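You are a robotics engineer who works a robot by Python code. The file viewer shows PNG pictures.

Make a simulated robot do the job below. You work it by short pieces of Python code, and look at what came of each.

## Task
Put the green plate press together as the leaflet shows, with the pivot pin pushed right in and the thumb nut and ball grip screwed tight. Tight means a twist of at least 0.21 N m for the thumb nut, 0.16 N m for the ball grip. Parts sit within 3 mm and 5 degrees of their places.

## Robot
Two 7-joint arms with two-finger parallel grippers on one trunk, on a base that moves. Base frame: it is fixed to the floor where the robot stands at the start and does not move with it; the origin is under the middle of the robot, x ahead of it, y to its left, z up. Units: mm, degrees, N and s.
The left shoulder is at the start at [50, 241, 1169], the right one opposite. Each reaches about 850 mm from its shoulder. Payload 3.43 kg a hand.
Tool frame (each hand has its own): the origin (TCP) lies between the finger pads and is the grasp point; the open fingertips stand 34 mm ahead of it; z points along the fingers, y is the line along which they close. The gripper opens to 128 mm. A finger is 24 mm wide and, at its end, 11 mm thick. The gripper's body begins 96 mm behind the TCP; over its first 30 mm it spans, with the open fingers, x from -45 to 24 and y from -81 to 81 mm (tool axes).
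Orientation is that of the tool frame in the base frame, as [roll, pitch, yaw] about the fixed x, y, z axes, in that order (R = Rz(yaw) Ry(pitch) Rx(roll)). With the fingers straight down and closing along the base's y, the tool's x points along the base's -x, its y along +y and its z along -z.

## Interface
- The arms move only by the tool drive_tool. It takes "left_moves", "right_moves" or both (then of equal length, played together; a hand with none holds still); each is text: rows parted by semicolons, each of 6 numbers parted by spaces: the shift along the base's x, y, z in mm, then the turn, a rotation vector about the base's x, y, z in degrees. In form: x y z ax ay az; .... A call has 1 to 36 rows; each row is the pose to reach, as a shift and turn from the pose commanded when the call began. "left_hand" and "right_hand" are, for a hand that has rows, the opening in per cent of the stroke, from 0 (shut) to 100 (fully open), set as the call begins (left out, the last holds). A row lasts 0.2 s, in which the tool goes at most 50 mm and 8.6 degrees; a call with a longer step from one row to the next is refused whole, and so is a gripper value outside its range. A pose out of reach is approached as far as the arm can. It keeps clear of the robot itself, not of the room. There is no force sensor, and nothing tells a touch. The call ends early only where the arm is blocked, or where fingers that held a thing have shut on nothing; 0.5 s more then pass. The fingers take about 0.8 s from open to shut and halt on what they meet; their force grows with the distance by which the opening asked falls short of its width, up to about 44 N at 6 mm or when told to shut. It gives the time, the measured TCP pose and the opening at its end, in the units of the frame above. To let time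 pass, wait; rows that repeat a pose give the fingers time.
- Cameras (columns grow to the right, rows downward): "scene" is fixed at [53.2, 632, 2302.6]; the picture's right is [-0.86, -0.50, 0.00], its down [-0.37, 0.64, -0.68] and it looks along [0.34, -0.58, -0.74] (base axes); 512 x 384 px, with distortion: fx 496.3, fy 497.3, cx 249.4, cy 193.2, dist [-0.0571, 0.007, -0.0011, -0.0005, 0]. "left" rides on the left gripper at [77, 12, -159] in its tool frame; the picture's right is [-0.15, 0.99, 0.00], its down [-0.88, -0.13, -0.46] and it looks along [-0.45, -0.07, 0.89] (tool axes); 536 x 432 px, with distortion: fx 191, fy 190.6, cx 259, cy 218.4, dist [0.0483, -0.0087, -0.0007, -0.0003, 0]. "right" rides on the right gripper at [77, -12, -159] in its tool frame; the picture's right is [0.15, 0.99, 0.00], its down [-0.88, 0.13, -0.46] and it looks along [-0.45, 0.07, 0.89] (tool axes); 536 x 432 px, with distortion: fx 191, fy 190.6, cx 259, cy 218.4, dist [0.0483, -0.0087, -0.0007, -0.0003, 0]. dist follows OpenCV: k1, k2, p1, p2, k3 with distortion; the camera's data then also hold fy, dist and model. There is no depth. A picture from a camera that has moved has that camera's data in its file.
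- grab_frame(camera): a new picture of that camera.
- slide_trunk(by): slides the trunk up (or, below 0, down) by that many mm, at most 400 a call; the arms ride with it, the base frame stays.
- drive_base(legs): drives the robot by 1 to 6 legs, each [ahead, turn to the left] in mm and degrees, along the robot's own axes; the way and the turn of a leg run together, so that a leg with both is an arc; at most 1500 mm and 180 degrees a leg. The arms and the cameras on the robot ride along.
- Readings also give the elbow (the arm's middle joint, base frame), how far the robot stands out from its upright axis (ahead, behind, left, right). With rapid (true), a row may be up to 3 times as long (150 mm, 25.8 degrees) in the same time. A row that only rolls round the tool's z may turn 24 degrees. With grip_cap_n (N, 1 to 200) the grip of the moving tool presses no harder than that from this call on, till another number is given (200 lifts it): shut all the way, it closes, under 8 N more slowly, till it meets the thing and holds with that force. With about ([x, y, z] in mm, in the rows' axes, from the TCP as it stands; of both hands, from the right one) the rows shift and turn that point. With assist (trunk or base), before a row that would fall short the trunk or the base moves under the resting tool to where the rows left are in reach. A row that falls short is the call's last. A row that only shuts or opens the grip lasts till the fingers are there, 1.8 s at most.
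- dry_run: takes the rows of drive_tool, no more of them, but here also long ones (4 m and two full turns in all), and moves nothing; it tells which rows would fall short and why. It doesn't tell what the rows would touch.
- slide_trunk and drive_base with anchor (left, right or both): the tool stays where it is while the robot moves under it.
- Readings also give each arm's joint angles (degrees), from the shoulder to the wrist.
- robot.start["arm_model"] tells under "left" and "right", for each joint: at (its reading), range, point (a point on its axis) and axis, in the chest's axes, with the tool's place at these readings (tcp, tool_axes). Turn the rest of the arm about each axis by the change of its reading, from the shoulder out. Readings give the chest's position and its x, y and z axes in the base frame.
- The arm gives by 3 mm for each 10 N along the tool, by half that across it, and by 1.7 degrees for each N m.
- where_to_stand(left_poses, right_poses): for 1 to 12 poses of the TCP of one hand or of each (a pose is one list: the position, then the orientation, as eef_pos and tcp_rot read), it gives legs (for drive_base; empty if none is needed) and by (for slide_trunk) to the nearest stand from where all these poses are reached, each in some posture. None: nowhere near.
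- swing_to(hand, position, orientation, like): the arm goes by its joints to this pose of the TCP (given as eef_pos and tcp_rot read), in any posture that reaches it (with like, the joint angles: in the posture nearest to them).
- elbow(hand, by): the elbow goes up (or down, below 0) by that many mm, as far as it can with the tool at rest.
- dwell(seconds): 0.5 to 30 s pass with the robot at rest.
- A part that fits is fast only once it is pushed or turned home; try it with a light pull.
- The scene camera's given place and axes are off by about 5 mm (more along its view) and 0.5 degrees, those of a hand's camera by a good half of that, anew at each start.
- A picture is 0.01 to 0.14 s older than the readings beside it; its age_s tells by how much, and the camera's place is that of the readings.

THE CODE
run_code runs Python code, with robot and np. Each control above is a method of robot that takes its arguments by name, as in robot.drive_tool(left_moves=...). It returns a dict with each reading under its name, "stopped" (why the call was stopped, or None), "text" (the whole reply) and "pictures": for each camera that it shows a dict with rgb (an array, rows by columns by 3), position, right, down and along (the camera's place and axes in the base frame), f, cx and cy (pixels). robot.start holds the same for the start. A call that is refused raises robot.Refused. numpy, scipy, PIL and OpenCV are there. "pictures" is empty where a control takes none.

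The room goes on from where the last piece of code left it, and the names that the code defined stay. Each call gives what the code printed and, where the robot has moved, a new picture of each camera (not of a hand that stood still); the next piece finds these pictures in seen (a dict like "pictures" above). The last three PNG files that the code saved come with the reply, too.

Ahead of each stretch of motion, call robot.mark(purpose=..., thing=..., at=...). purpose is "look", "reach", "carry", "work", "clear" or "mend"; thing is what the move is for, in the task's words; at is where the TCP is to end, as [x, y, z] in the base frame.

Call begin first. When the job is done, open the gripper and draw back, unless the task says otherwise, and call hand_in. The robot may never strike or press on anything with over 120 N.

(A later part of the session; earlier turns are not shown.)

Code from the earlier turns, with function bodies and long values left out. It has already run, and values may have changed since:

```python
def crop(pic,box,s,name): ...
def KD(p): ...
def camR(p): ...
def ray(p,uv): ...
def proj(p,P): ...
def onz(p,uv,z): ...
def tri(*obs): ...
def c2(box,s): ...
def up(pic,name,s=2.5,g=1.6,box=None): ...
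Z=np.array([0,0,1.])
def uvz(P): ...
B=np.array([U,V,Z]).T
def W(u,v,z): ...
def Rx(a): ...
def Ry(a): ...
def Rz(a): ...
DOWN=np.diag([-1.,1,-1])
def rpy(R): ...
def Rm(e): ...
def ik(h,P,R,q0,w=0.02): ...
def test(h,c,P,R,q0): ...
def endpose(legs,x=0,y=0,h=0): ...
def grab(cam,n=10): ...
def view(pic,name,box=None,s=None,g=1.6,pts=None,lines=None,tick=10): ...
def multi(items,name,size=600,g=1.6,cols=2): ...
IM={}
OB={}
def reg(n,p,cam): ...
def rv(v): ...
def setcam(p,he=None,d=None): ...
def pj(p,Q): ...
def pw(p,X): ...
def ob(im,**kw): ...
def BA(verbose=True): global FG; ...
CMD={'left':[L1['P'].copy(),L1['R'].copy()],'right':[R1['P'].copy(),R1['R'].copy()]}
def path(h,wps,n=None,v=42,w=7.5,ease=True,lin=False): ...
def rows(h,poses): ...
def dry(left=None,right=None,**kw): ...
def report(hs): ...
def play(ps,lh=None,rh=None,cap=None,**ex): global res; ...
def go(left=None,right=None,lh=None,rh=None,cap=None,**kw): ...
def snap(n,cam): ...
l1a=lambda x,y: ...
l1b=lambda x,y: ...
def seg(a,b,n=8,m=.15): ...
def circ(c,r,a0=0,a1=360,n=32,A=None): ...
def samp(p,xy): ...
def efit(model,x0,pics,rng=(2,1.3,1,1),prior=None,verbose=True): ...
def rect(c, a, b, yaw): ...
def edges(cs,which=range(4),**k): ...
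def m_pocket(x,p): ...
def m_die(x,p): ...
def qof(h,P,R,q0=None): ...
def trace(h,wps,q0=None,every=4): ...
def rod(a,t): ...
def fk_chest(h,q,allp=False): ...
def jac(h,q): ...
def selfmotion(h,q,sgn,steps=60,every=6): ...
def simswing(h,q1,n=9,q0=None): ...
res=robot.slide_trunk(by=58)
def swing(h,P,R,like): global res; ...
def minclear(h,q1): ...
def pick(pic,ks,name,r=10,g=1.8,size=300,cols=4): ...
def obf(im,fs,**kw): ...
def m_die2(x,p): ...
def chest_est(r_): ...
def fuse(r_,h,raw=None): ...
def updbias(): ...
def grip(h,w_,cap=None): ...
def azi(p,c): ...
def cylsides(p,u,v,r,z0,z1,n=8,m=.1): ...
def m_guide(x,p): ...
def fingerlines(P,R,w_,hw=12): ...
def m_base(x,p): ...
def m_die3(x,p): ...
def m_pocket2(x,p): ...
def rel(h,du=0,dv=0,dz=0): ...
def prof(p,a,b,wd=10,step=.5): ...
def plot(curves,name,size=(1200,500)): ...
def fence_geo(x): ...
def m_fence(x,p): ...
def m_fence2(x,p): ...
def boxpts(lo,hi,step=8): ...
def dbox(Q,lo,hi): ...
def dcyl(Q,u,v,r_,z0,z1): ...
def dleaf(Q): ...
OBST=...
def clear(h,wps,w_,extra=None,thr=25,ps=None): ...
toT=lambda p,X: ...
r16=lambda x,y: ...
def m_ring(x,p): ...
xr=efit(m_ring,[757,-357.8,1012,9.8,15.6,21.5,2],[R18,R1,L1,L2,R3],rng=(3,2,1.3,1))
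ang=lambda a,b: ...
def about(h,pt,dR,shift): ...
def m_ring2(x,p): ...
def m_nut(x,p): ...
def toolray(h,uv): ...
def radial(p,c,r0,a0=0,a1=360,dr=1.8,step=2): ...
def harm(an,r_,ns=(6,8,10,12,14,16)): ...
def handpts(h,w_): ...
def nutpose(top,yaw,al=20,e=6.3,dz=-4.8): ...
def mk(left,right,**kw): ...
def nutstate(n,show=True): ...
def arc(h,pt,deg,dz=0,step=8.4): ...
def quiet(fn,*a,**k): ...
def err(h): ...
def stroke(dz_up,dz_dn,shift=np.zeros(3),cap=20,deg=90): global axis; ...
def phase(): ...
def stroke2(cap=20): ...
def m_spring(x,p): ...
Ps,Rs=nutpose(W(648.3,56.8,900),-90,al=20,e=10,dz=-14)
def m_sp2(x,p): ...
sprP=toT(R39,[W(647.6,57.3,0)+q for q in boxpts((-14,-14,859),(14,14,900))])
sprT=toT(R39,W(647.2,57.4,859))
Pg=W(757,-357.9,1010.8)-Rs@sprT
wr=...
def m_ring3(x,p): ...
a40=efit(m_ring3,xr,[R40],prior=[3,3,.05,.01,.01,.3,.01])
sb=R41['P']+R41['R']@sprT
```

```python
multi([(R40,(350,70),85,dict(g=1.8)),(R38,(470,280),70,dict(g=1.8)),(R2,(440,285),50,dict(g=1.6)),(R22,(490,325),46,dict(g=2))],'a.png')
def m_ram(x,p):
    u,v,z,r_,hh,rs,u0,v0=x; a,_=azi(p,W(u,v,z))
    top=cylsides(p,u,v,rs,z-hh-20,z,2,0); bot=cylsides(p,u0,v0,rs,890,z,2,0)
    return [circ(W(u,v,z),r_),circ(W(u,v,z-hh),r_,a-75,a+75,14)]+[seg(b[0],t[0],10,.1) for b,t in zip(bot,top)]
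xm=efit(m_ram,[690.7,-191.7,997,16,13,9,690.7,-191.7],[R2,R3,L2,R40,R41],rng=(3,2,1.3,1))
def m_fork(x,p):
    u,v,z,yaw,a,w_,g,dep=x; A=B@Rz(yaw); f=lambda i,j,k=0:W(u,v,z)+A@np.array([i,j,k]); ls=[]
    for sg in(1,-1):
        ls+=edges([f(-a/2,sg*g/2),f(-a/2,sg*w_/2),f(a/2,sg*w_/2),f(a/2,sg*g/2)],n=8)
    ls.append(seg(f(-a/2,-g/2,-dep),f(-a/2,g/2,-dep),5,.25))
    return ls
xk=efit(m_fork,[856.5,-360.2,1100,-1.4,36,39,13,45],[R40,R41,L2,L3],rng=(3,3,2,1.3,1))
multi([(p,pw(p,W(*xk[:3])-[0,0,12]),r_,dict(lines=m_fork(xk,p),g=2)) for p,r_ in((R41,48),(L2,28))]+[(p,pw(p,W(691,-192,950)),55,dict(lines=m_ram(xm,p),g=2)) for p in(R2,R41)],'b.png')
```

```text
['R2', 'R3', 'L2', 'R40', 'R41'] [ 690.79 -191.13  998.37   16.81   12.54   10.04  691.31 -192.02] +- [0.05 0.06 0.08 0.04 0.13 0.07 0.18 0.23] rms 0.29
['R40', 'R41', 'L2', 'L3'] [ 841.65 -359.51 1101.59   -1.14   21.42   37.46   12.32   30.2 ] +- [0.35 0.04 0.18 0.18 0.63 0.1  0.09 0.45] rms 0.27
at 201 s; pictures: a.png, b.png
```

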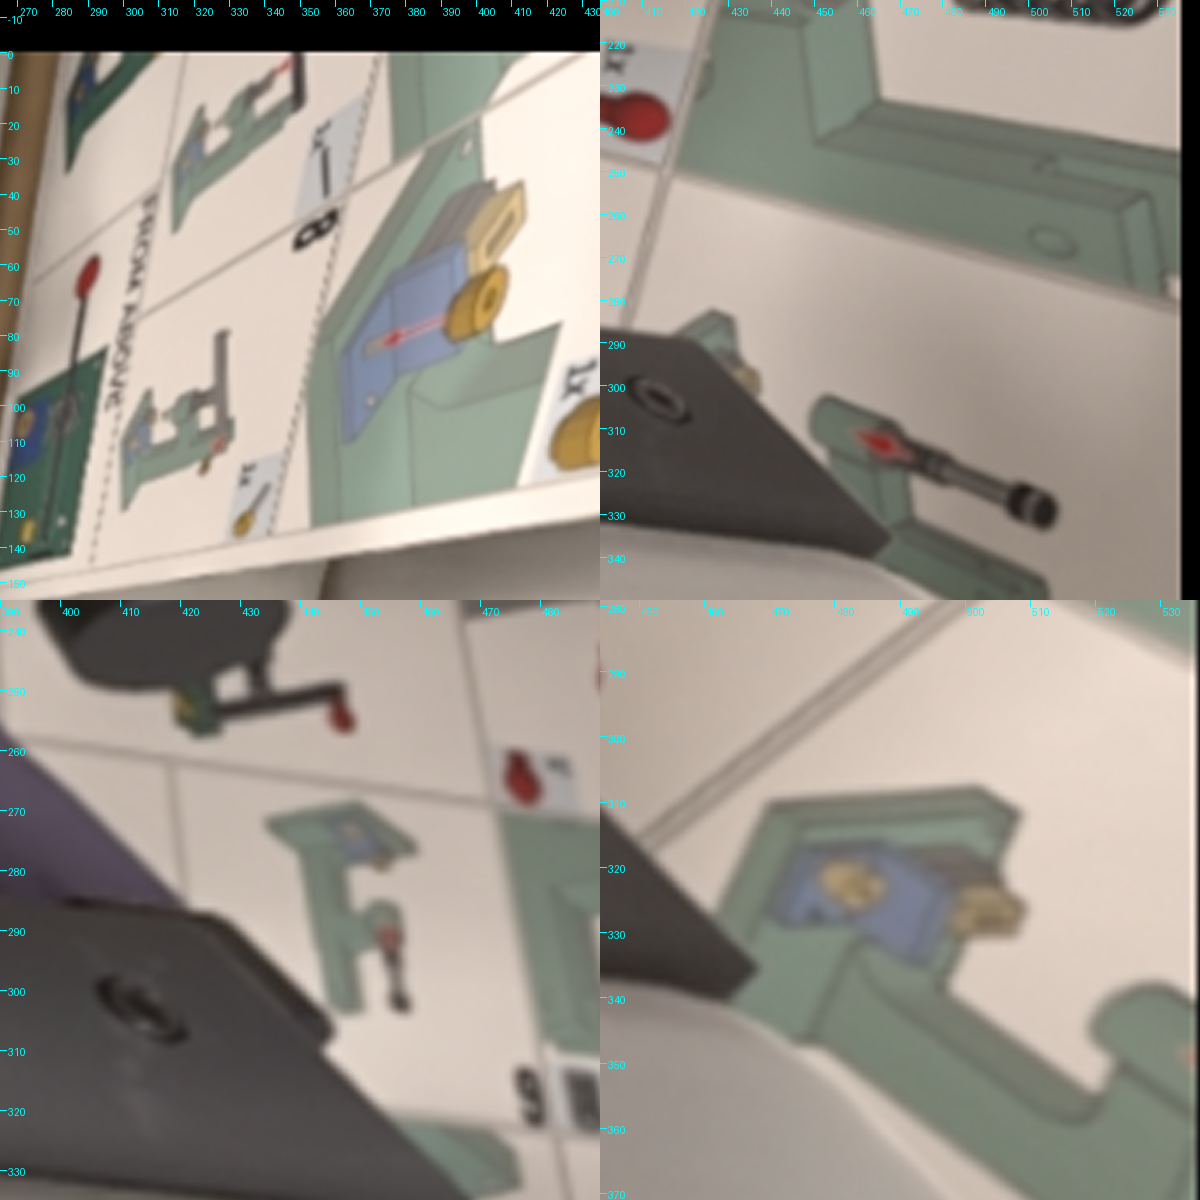

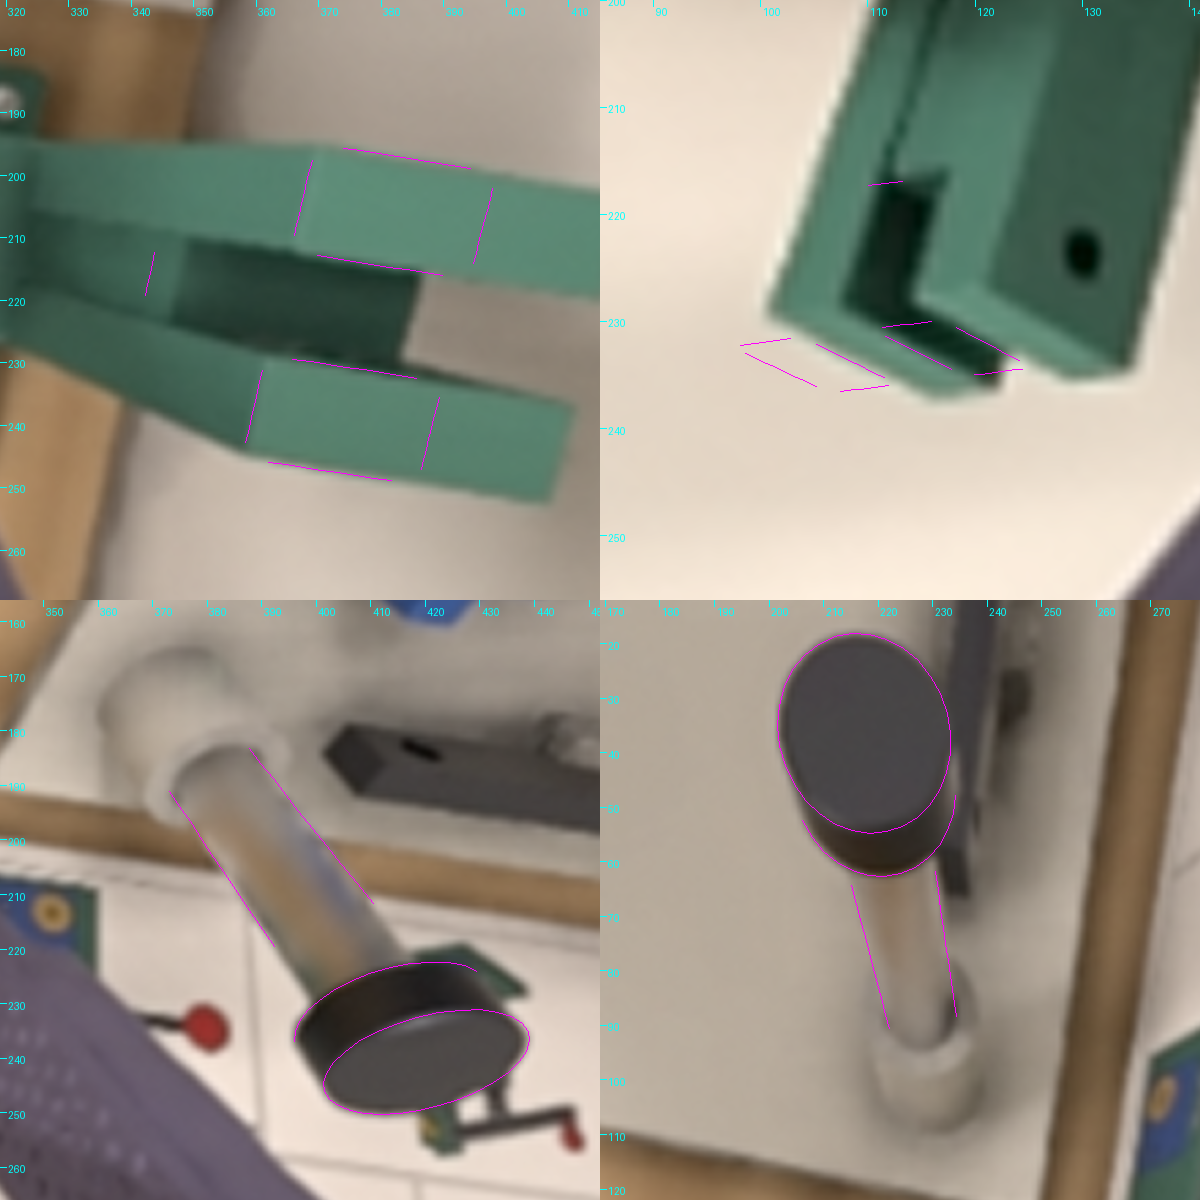

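```python
rb=lambda x,y:(310+x/8,160+y/8); lb=lambda x,y:(55+x/8,75+y/8)
ob('R40',fkFR=rb(348,641),fkFL=rb(435,261),fkBL=rb(819,327),fkBR=rb(720,702))
ob('L2',fkBL=lb(637,1279),fkBR=lb(486,1299))
for k in('fkFR','fkFL','fkBL','fkBR'): X,e=tri(*[(IM[n],uv) for n,uv in OB[k].items()]); print(k,uvz(X),e)
xk=efit(m_fork,[854,-360.2,1092.5,-1.4,36,39,13,30],[R40,R41,L2,L3],rng=(3,3,2,1.3,1))
multi([(p,pw(p,W(*xk[:3])-[0,0,12]),r_,dict(lines=m_fork(xk,p),g=2)) for p,r_ in((R41,48),(L2,28))],'b.png')
OBST['spring']=lambda Q:dcyl(Q,757,-358,15,1010,1052)
ramO=OBST.pop('ram')
for yaw,al_ in((-90,0),(-60,0),(-90,-10)):
    R_=B@Rz(yaw)@Ry(al_)@DOWN
    Pr=W(690.8,-191.2,998.4-16)-34*R_[:,2]
    print(yaw,al_,qof('right',Pr,R_),qof('right',Pr+W(66,-167,205),R_),qof('right',Pr+W(66,-167,65),R_))
```

```text
fkFR [ 836.4 -379.1 1092.8] [0.2, 0.2]
fkFL [ 835.  -339.2 1099.2] [2.0, 2.0]
fkBL [ 876.2 -341.  1093. ] [0.2, 0.2]
fkBR [ 874.7 -380.2 1093.8] [0.3, 0.3]
['R40', 'R41', 'L2', 'L3'] [ 856.33 -360.13 1092.9    -1.14   39.99   39.78   12.7    24.32] +- [0.08 0.04 0.1  0.14 0.09 0.1  0.13 0.22] rms 0.26
-90 0 (array([ 105.,   30., -103.,  107.,  -79.,   81.,   -7.]), np.float64(0.0), array([ 634.5, -483.7, 1294. ])) (array([124.,  46., -97.,  87., -67., 109., -39.]), np.float64(0.0), array([ 566.6, -566.1, 1352.4])) (array([ 111.,   53., -101.,  101.,  -77.,   93.,  -35.]), np.float64(0.0), array([ 569. , -592. , 1295.4]))
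-60 0 (array([ 104.,   30., -101.,  107.,  -80.,   82.,  -37.]), np.float64(0.0), array([ 635.5, -484.6, 1288.4])) (array([122.,  46., -94.,  87., -68., 110., -68.]), np.float64(0.0), array([ 569.9, -566.1, 1346.6])) (array([ 110.,   53., -100.,  101.,  -77.,   94.,  -65.]), np.float64(0.0), array([ 569.9, -592.3, 1291.8]))
-90 -10 (array([ 106.,   21., -105.,  101.,  -77.,   88.,   -5.]), np.float64(0.0), array([ 644.1, -435.9, 1304.9])) (array([ 125.,   40., -100.,   86.,  -70.,  113.,  -37.]), np.float64(0.0), array([ 578.2, -537.8, 1368.4])) (array([ 112.,   46., -104.,  100.,  -79.,   98.,  -30.]), np.float64(0.0), array([ 589.6, -561.2, 1310.1]))
at 201 s; pictures: b.png
```

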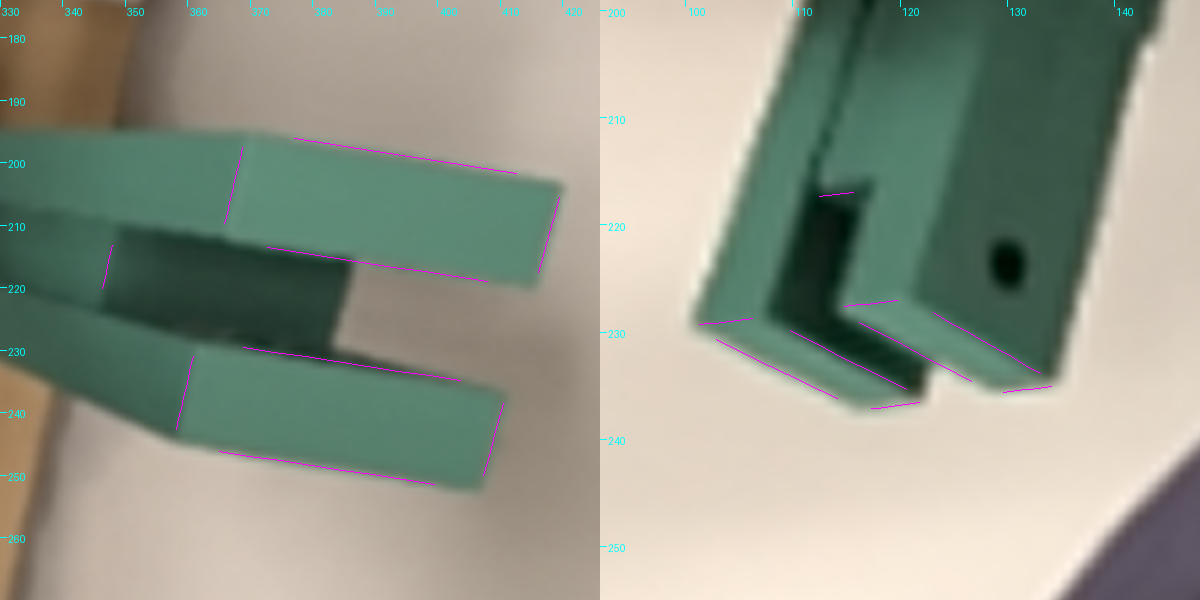

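```python
Rr=B@Rz(-90)@DOWN; Pr=W(690.8,-191.3,998.4-17)-34*Rr[:,2]
wr=[(rel('right',-2,-3,42),None),(W(715,-270,1108),B@Rz(-90)@Ry(6)@DOWN),(Pr+W(0,-4,50),Rr),(Pr+W(0,0,27),Rr)]
clear('right',wr+[(Pr,Rr)],46,thr=20); r_=dry(None,wr+[(Pr,Rr),(Pr+W(0,0,60),Rr),(Pr+W(30,-80,205),Rr),(Pr+W(66,-167,210),Rr),(Pr+W(66,-167,65),Rr)])
if 'every row' in r_['text']:
    robot.mark(purpose='reach',thing='ram',at=Pr.round().tolist())
    go(None,wr)
    snap('R43','right')
    def m_head(x,p):
        u,v,z,r_=x; return [circ(W(u,v,z),r_)]
    xh=efit(m_head,xm[:4],[R43],prior=[3,3,.05,.3])
    view(R43,'a.png',(215,135,305,225),10,g=1.8,lines=m_head(xh,R43)+cylsides(R43,xh[0],xh[1],9,885,986,2,0))
```

```text
near ('finger', 'spring') 7.9 [ 756.9 -370.1 1071.9]
every row is in reach
right at [ 690.7 -191.3 1044.1] err [-0.08 -0.03  1.66] rot [ 0.01  0.09 -0.11] w 45.9 q [107.4, 30.1, -100.9, 106.3, -76.0, 84.0, -7.8]
stopped None trunk [-398.0, 3.0] base [220.2, -216.7, -6.3]
['R43'] [ 690.86 -191.06  998.37   16.71] +- [0.09 0.11 0.05 0.07] rms 0.17
a.png origin 215 135 scale 10
at 203 s; pictures: scene, right, a.png
```

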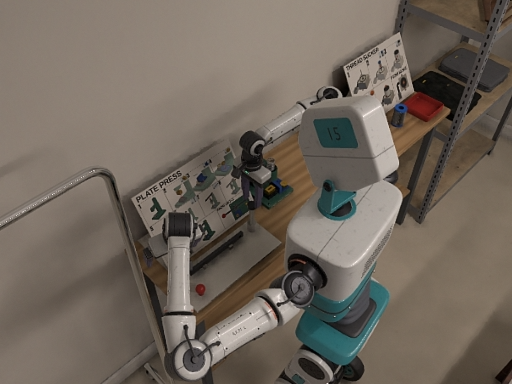

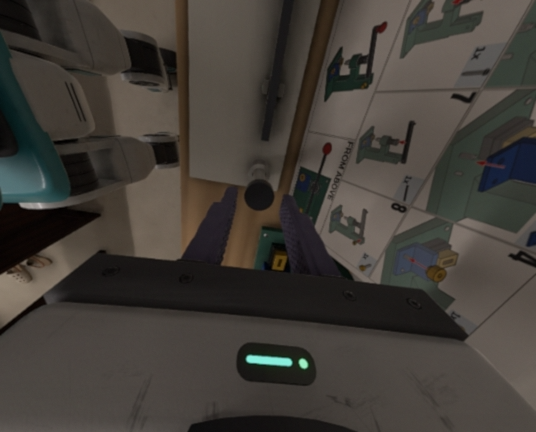

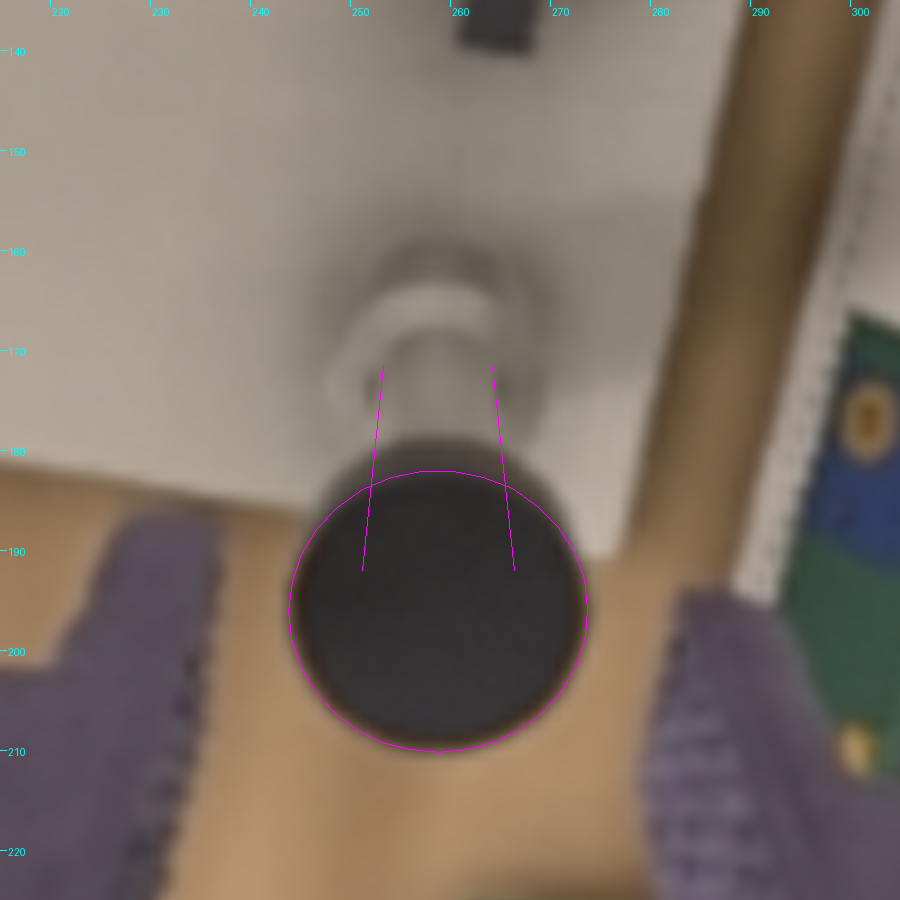

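```python
go(None,[(Pr+W(0,.2,.5),Rr)],v=14)
grip('right',0,200)
snap('R44','right')
xh=efit(m_head,xh,[R44],prior=[3,3,.05,.3])
headT=toT(R44,W(*xh[:3])); tipT=toT(R44,W(xh[0],xh[1],859)); print(headT,tipT)
Pi=W(757,-357.7,1064)-Rr@tipT
wr=[(rel('right',0,0,22),None),(rel('right',0,0,55),None),(rel('right',22,-60,190),None),(Pi+W(-6,14,6),None),(Pi,None)]
ramP=toT(R44,[W(xh[0],xh[1],0)+q for q in boxpts((-9,-9,859),(9,9,985))])
clear('right',wr,34,ramP,thr=30)
robot.mark(purpose='carry',thing='ram',at=(Pi-[0,0,138]).round().tolist())
if 30<res['right_width']<36:
    go(None,wr,v=34)
    snap('R45','right');snap('L6','left');snap('S6','scene')
    hp=R45['P']+R45['R']@headT; tp_=R45['P']+R45['R']@tipT; print(uvz(hp),uvz(tp_))
    ln=lambda p:[circ(hp,16.8),circ(tp_,9),(circ(W(757,-357.9,1051),14),'yellow')]
    multi([(R45,(259,185),36,dict(lines=ln(R45),g=2)),(R45,(259,178),22,dict(g=2)),(L6,pw(L6,tp_+[0,0,50]),45,dict(lines=ln(L6),g=2)),(S6,pw(S6,tp_+[0,0,50]),28,dict(lines=ln(S6),g=1.5))],'a.png')
```

```text
right at [ 690.4 -190.6 1016.8] err [-0.36  0.48  0.87] rot [0.11 0.12 0.02] w 45.9 q [105.7, 29.8, -103.8, 107.0, -78.4, 80.5, -7.4]
stopped None trunk [-398.0, 3.0] base [220.2, -216.7, -6.3]
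right at [ 690.7 -190.7 1016.7] err [-0.08  0.42  0.8 ] rot [ 0.11  0.07 -0.02] w 33.2 q [105.7, 29.8, -103.8, 107.0, -78.5, 80.5, -7.3]
stopped None trunk [-398.0, 3.0] base [220.2, -216.7, -6.3]
['R44'] [ 690.84 -190.74  998.37   16.83] +- [0.1  0.1  0.05 0.07] rms 0.27
[-0.21  0.01 18.31] [ -0.45   0.2  157.69]
  near ('held', 'bench') 8.2 [ 690.8 -191.1 1021.9]
  near ('held', 'spring') 12.0 [ 756.8 -357.3 1221.7]
right at [ 756.8 -357.6 1223. ] err [ 0.02 -0.37  1.33] rot [0.12 0.04 0.01] w 33.2 q [128.4, 45.5, -103.1, 86.6, -64.0, 106.1, -40.2]
stopped None trunk [-398.0, 3.0] base [220.2, -216.7, -6.3]
[ 756.9 -357.8 1204.5] [ 756.9 -357.7 1065.1]
at 208 s; pictures: scene, right, a.png
```

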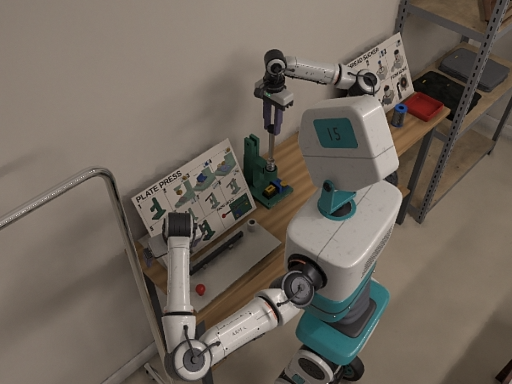

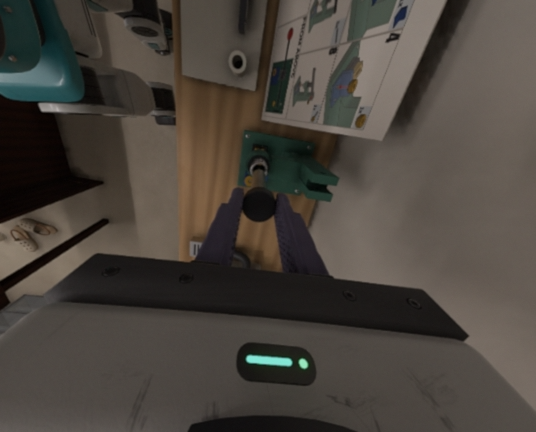

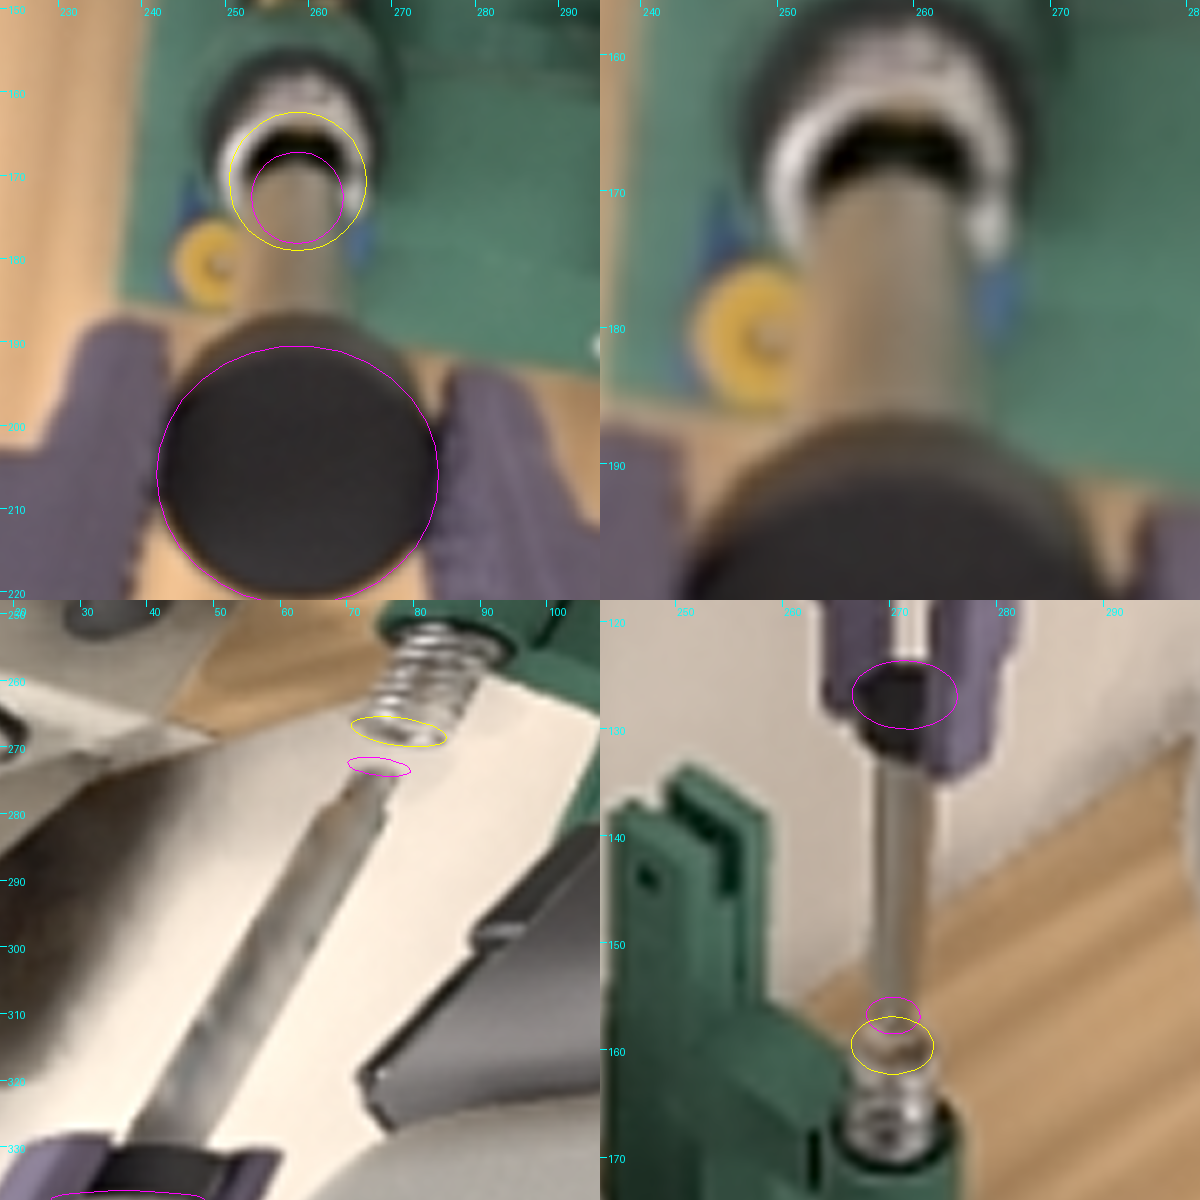

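```python
def ln(p): return [circ(tp_+[0,0,k],r_) for k,r_ in((2,5),(16,9))]+cylsides(p,*uvz(tp_)[:2],9,1081,1190,2,0)+[(circ(W(757,-357.9,1051),r_),'yellow') for r_ in(11.5,15)]+[(circ(W(757,-357.9,1011),20.85),'cyan')]
multi([(R45,(259,171),18,dict(lines=ln(R45),g=2)),(R45,(259,171),18,dict(g=2)),(L6,pw(L6,tp_+[0,0,8]),20,dict(lines=ln(L6),g=1.7)),(S6,pw(S6,tp_+[0,0,20]),15,dict(lines=ln(S6),g=1.5))],'a.png')
```

```text
at 208 s; pictures: a.png
```

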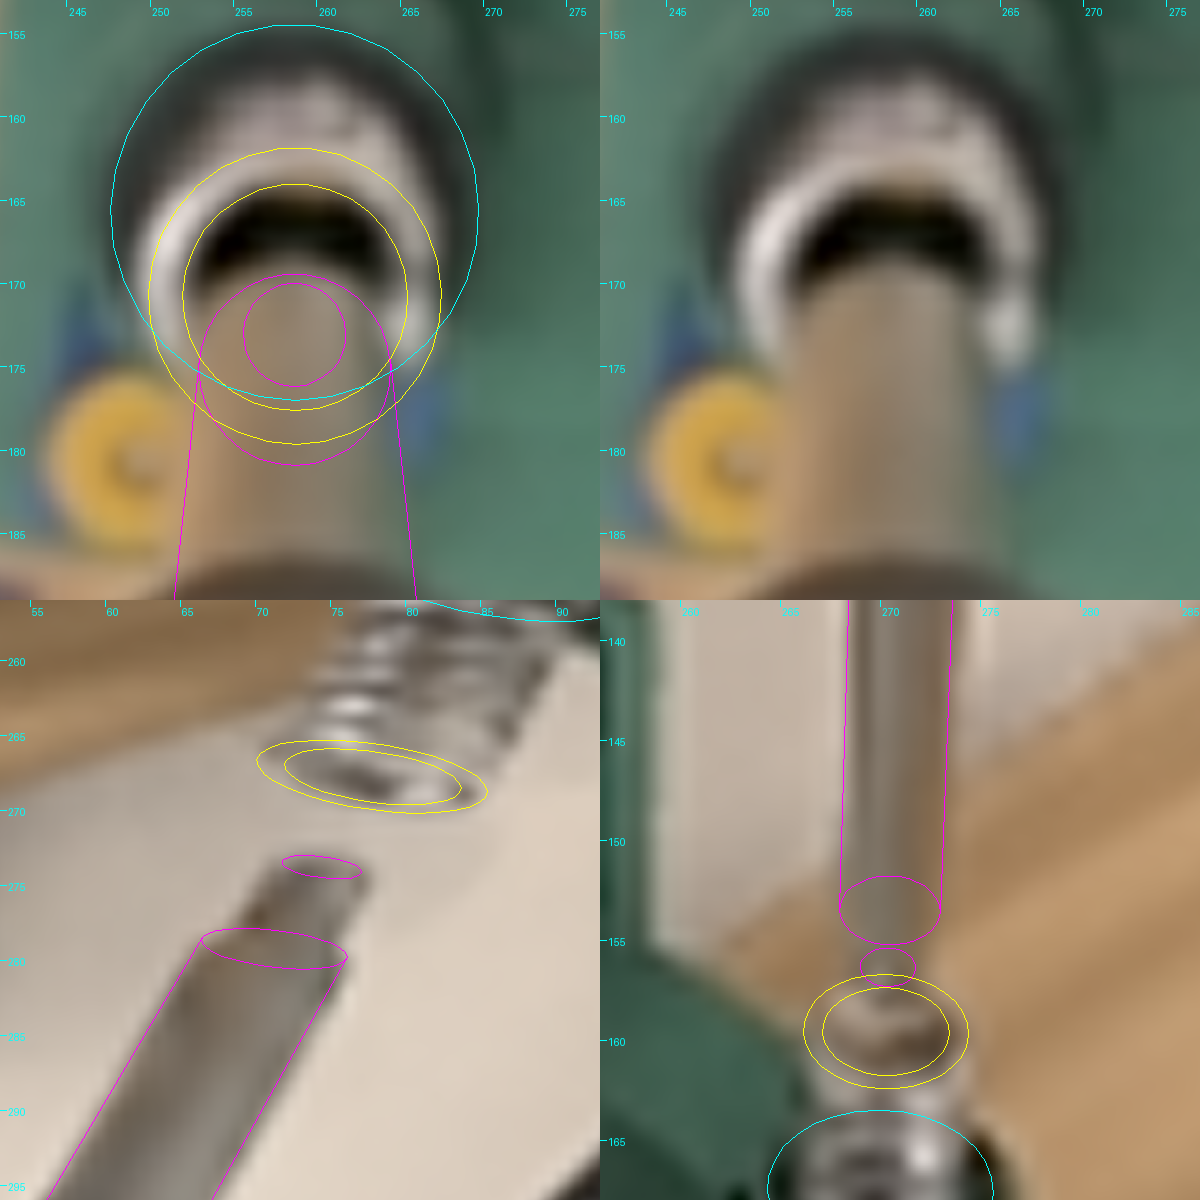

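```python
P0=CMD['right'][0]+W(-.2,-.3,0)
play({'right':[(P0-[0,0,z],Rr) for z in(6,16,26,36,48,59,66,70,73,76)]})
snap('R46','right');snap('L7','left')
tp_=R46['P']+R46['R']@tipT; print(uvz(tp_))
def ln(p): return cylsides(p,*uvz(tp_)[:2],9.4,1051,1115,2,0)+[circ(R46['P']+R46['R']@headT,16.8)]+[(circ(W(757,-357.9,1051),r_),'yellow') for r_ in(15,)]
multi([(R46,(259,190),35,dict(lines=ln(R46),g=2)),(L7,pw(L7,W(757,-358,1050)),45,dict(lines=ln(L7),g=1.7))],'a.png')
```

```text
right at [ 756.6 -357.3 1146.3] err [0.05 0.26 0.65] rot [ 0.1   0.11 -0.01] w 33.2 q [121.6, 50.0, -104.8, 95.8, -69.0, 97.8, -37.3]
stopped None trunk [-398.0, 3.0] base [220.2, -216.7, -6.3]
[ 756.9 -357.4  988.4]
at 210 s; pictures: scene, right, a.png
```

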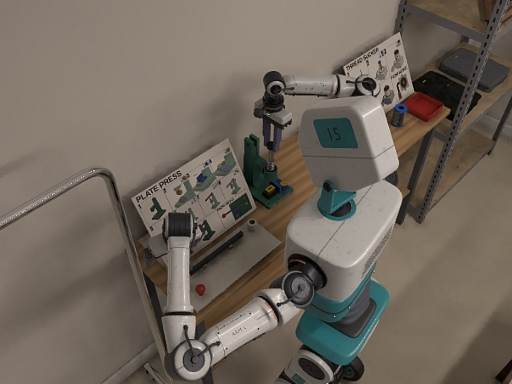

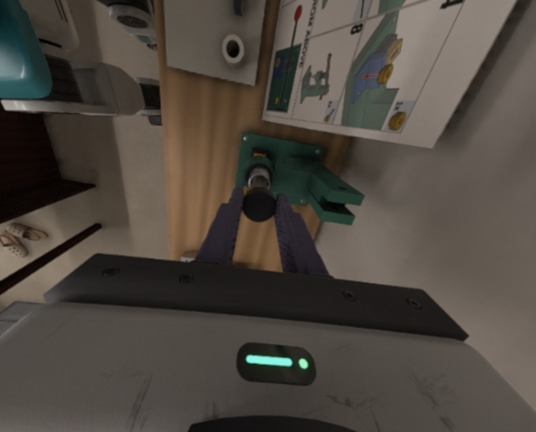

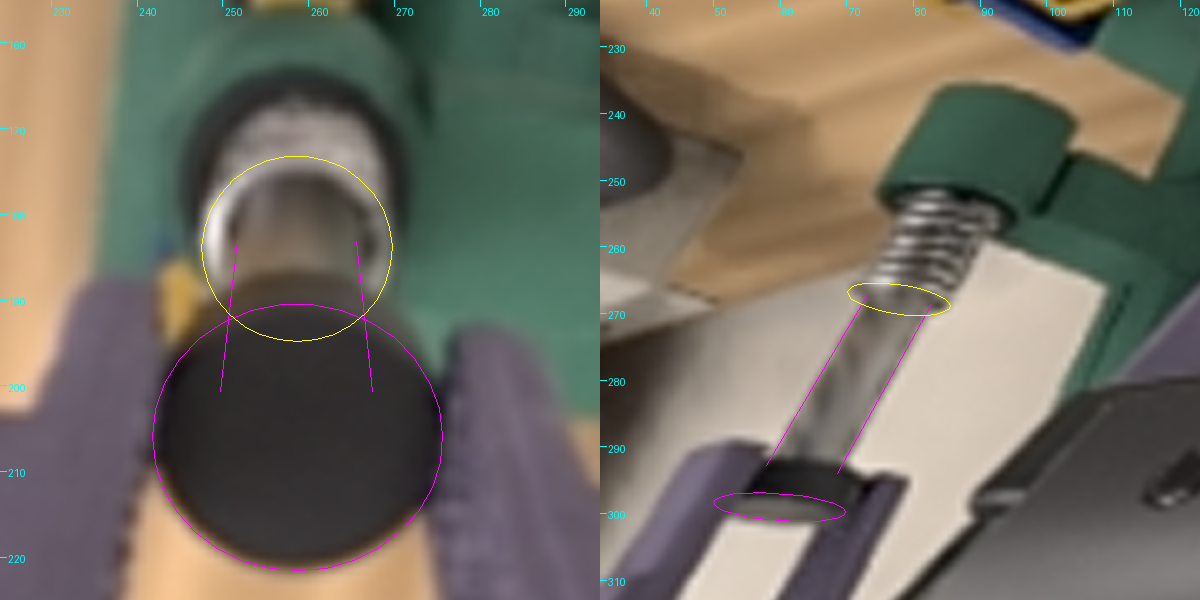

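```python
P0=CMD['right'][0]+W(0,-.2,0)
play({'right':[(P0-[0,0,z],Rr) for z in(8,22,36,48,56,60,62.5)]})
snap('R47','right'); print(uvz(R47['P']+R47['R']@headT))
if err('right')[2]<4:
    robot.mark(purpose='clear',thing='ram',at=rel('right',0,0,35).round().tolist())
    grip('right',46)
    snap('R48','right');snap('L8','left');snap('S8','scene')
    xh2=efit(m_head,[757,-357.8,1065,16.8],[R48],prior=[3,3,3,.05],rng=(3,2,1))
    xh2=efit(m_head,[757,-357.8,1065,16.8],[R48],prior=[3,.3,3,.05],rng=(3,2,1))
    ln=[circ(W(*xh2[:3]),16.8)]
    multi([(R48,(259,200),35,dict(lines=ln,g=2)),(L8,pw(L8,W(757,-358,1000)),45,dict(lines=ln,g=1.7))],'a.png')
```

```text
right at [ 756.4 -357.4 1084. ] err [-0.24  0.39  0.84] rot [ 0.1   0.05 -0.1 ] w 33.2 q [116.5, 52.1, -108.2, 100.7, -73.7, 90.1, -35.8]
stopped None trunk [-398.0, 3.0] base [220.2, -216.7, -6.3]
[ 756.6 -357.5 1065.3]
right at [ 756.5 -357.5 1083.8] err [-0.05  0.26  0.57] rot [ 0.11  0.04 -0.1 ] w 46.1 q [116.4, 52.1, -108.2, 100.6, -73.7, 90.1, -35.9]
stopped None trunk [-398.0, 3.0] base [220.2, -216.7, -6.3]
['R48'] [ 756.82 -357.81 1062.98   16.8 ] +- [0.1  0.41 0.88 0.05] rms 0.16
['R48'] [ 756.81 -357.78 1063.04   16.8 ] +- [0.09 0.24 0.56 0.05] rms 0.17
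at 213 s; pictures: scene, right, a.png
```

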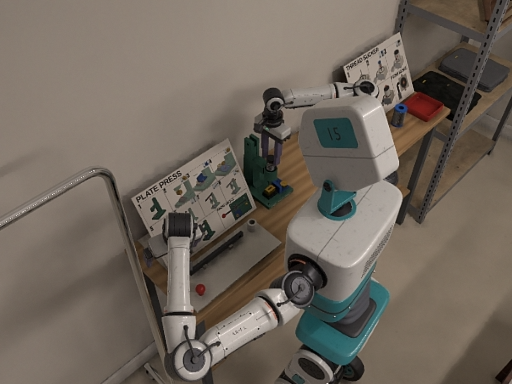

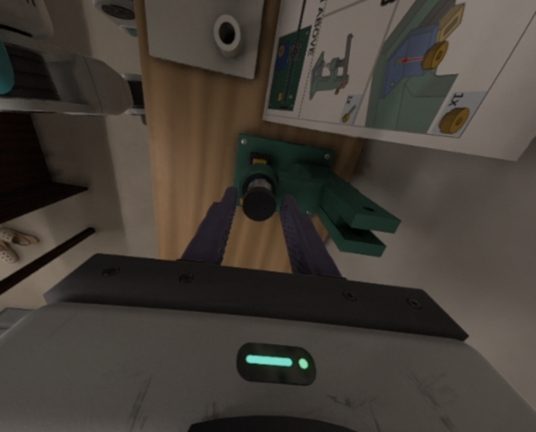

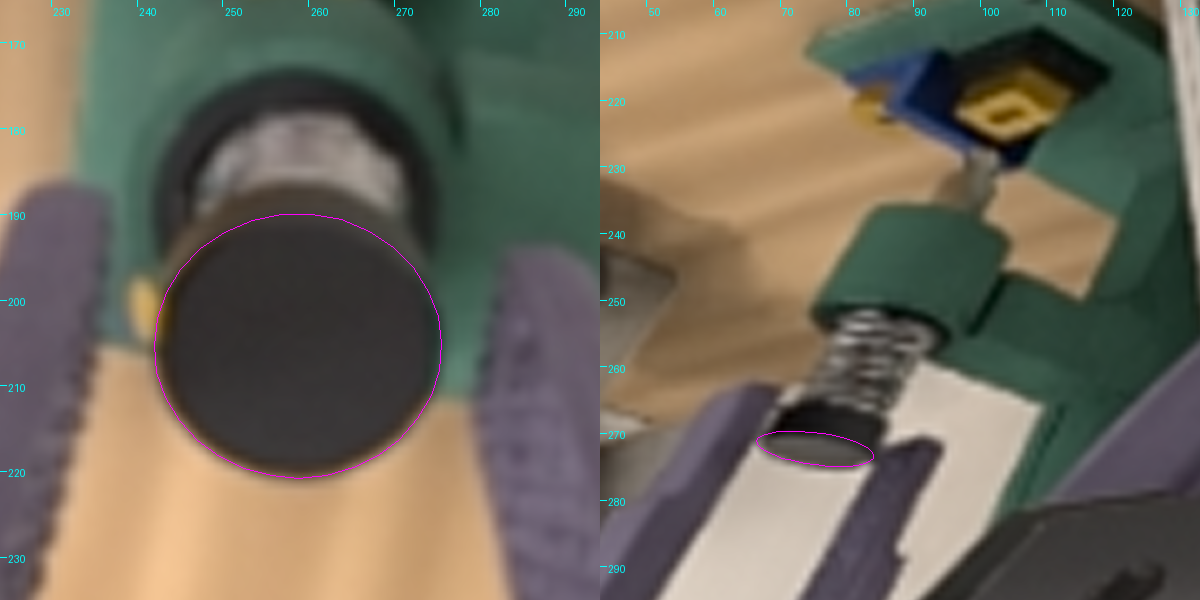

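```python
def vcirc(c,r_,ax,n=16):
    ax=ax/np.linalg.norm(ax); a=np.cross(Z,ax); a/=np.linalg.norm(a); return circ(c,r_,n=n,A=np.array([a,np.cross(ax,a),ax]).T)
def lev_geo(x):
    u,v,z,yaw=x[:4]; A=B@Rz(yaw); return (lambda a,b,c:W(u,v,z)+A@np.array([a,b,c])),A    # origin: pivot end, top, mid-thickness
def m_lever(x,p):
    u,v,z,yaw,t,H,L,hv,hz,hr=x; f,A=lev_geo(x); n=p['name']
    a,b={'L2':(5,235),'L3':(5,235),'R5':(3,45),'R2':(3,45),'R43':(5,160),'R38':(195,235),'R22':(190,235)}[n]
    ls=[seg(f(t/2,a,0),f(t/2,b,0),14,0),seg(f(-t/2,a,0),f(-t/2,b,0),14,0)]
    if n in('L2','L3','R5','R2'): ls+=[seg(f(-t/2,3,-H),f(-t/2,45,-H)),vcirc(f(-t/2,hv,-hz),hr,A[:,0]),seg(f(-t/2,0,0),f(-t/2,0,-H),5,.2)]
    if n in('L2','L3','R43'): ls+=[seg(f(-t/2,0,0),f(t/2,0,0),4,.3)]
    if n in('L2','L3'): ls+=[seg(f(-t/2,L,0),f(-t/2,L,-H),4,.3)]
    return ls
xl=efit(m_lever,[692.3,-141.7,889,-1.4,12,20,243,15,10,4.3],[L2,L3,R5,R2,R43,R38],rng=(2.5,2,1.3,1))
multi([(R5,(150,195),30,dict(lines=m_lever(xl,R5),g=3)),(L2,(212,60),25,dict(lines=m_lever(xl,L2),g=2.5)),(L2,(355,40),40,dict(lines=m_lever(xl,L2),g=2)),(R22,(485,110),55,dict(g=2.2))],'a.png')
PY=-1.3; Ap=B@Rz(PY)
def m_hole(x,p):
    u,z,r_=x; c=W(u,xk[1],z)+Ap[:,1]*xk[5]/2; return [vcirc(c,r_,Ap[:,1])]
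xo=efit(m_hole,[856.3,1077,4.3],[L2,L3,R48],rng=(2,1.3,1))
multi([(L2,(128,225),14,dict(lines=m_hole(xo,L2),g=2.5)),(R48,(370,220),35,dict(lines=m_hole(xo,R48)+m_fork(xk,R48),g=2.5)),(R38,(315,135),45,dict(g=2.2)),(R6,(265,250),25,dict(g=2.2))],'b.png')
```

```text
['L2', 'L3', 'R5', 'R2', 'R43', 'R38'] [ 692.49 -141.81  889.84   -1.3    11.83   21.2   244.74   15.48    9.83    4.97] +- [0.08 0.1  0.11 0.03 0.09 0.18 0.35 0.19 0.23 0.13] rms 0.27
['L2', 'L3', 'R48'] [ 855.83 1076.3     4.77] +- [0.16 0.18 0.11] rms 0.23
at 213 s; pictures: a.png, b.png
```

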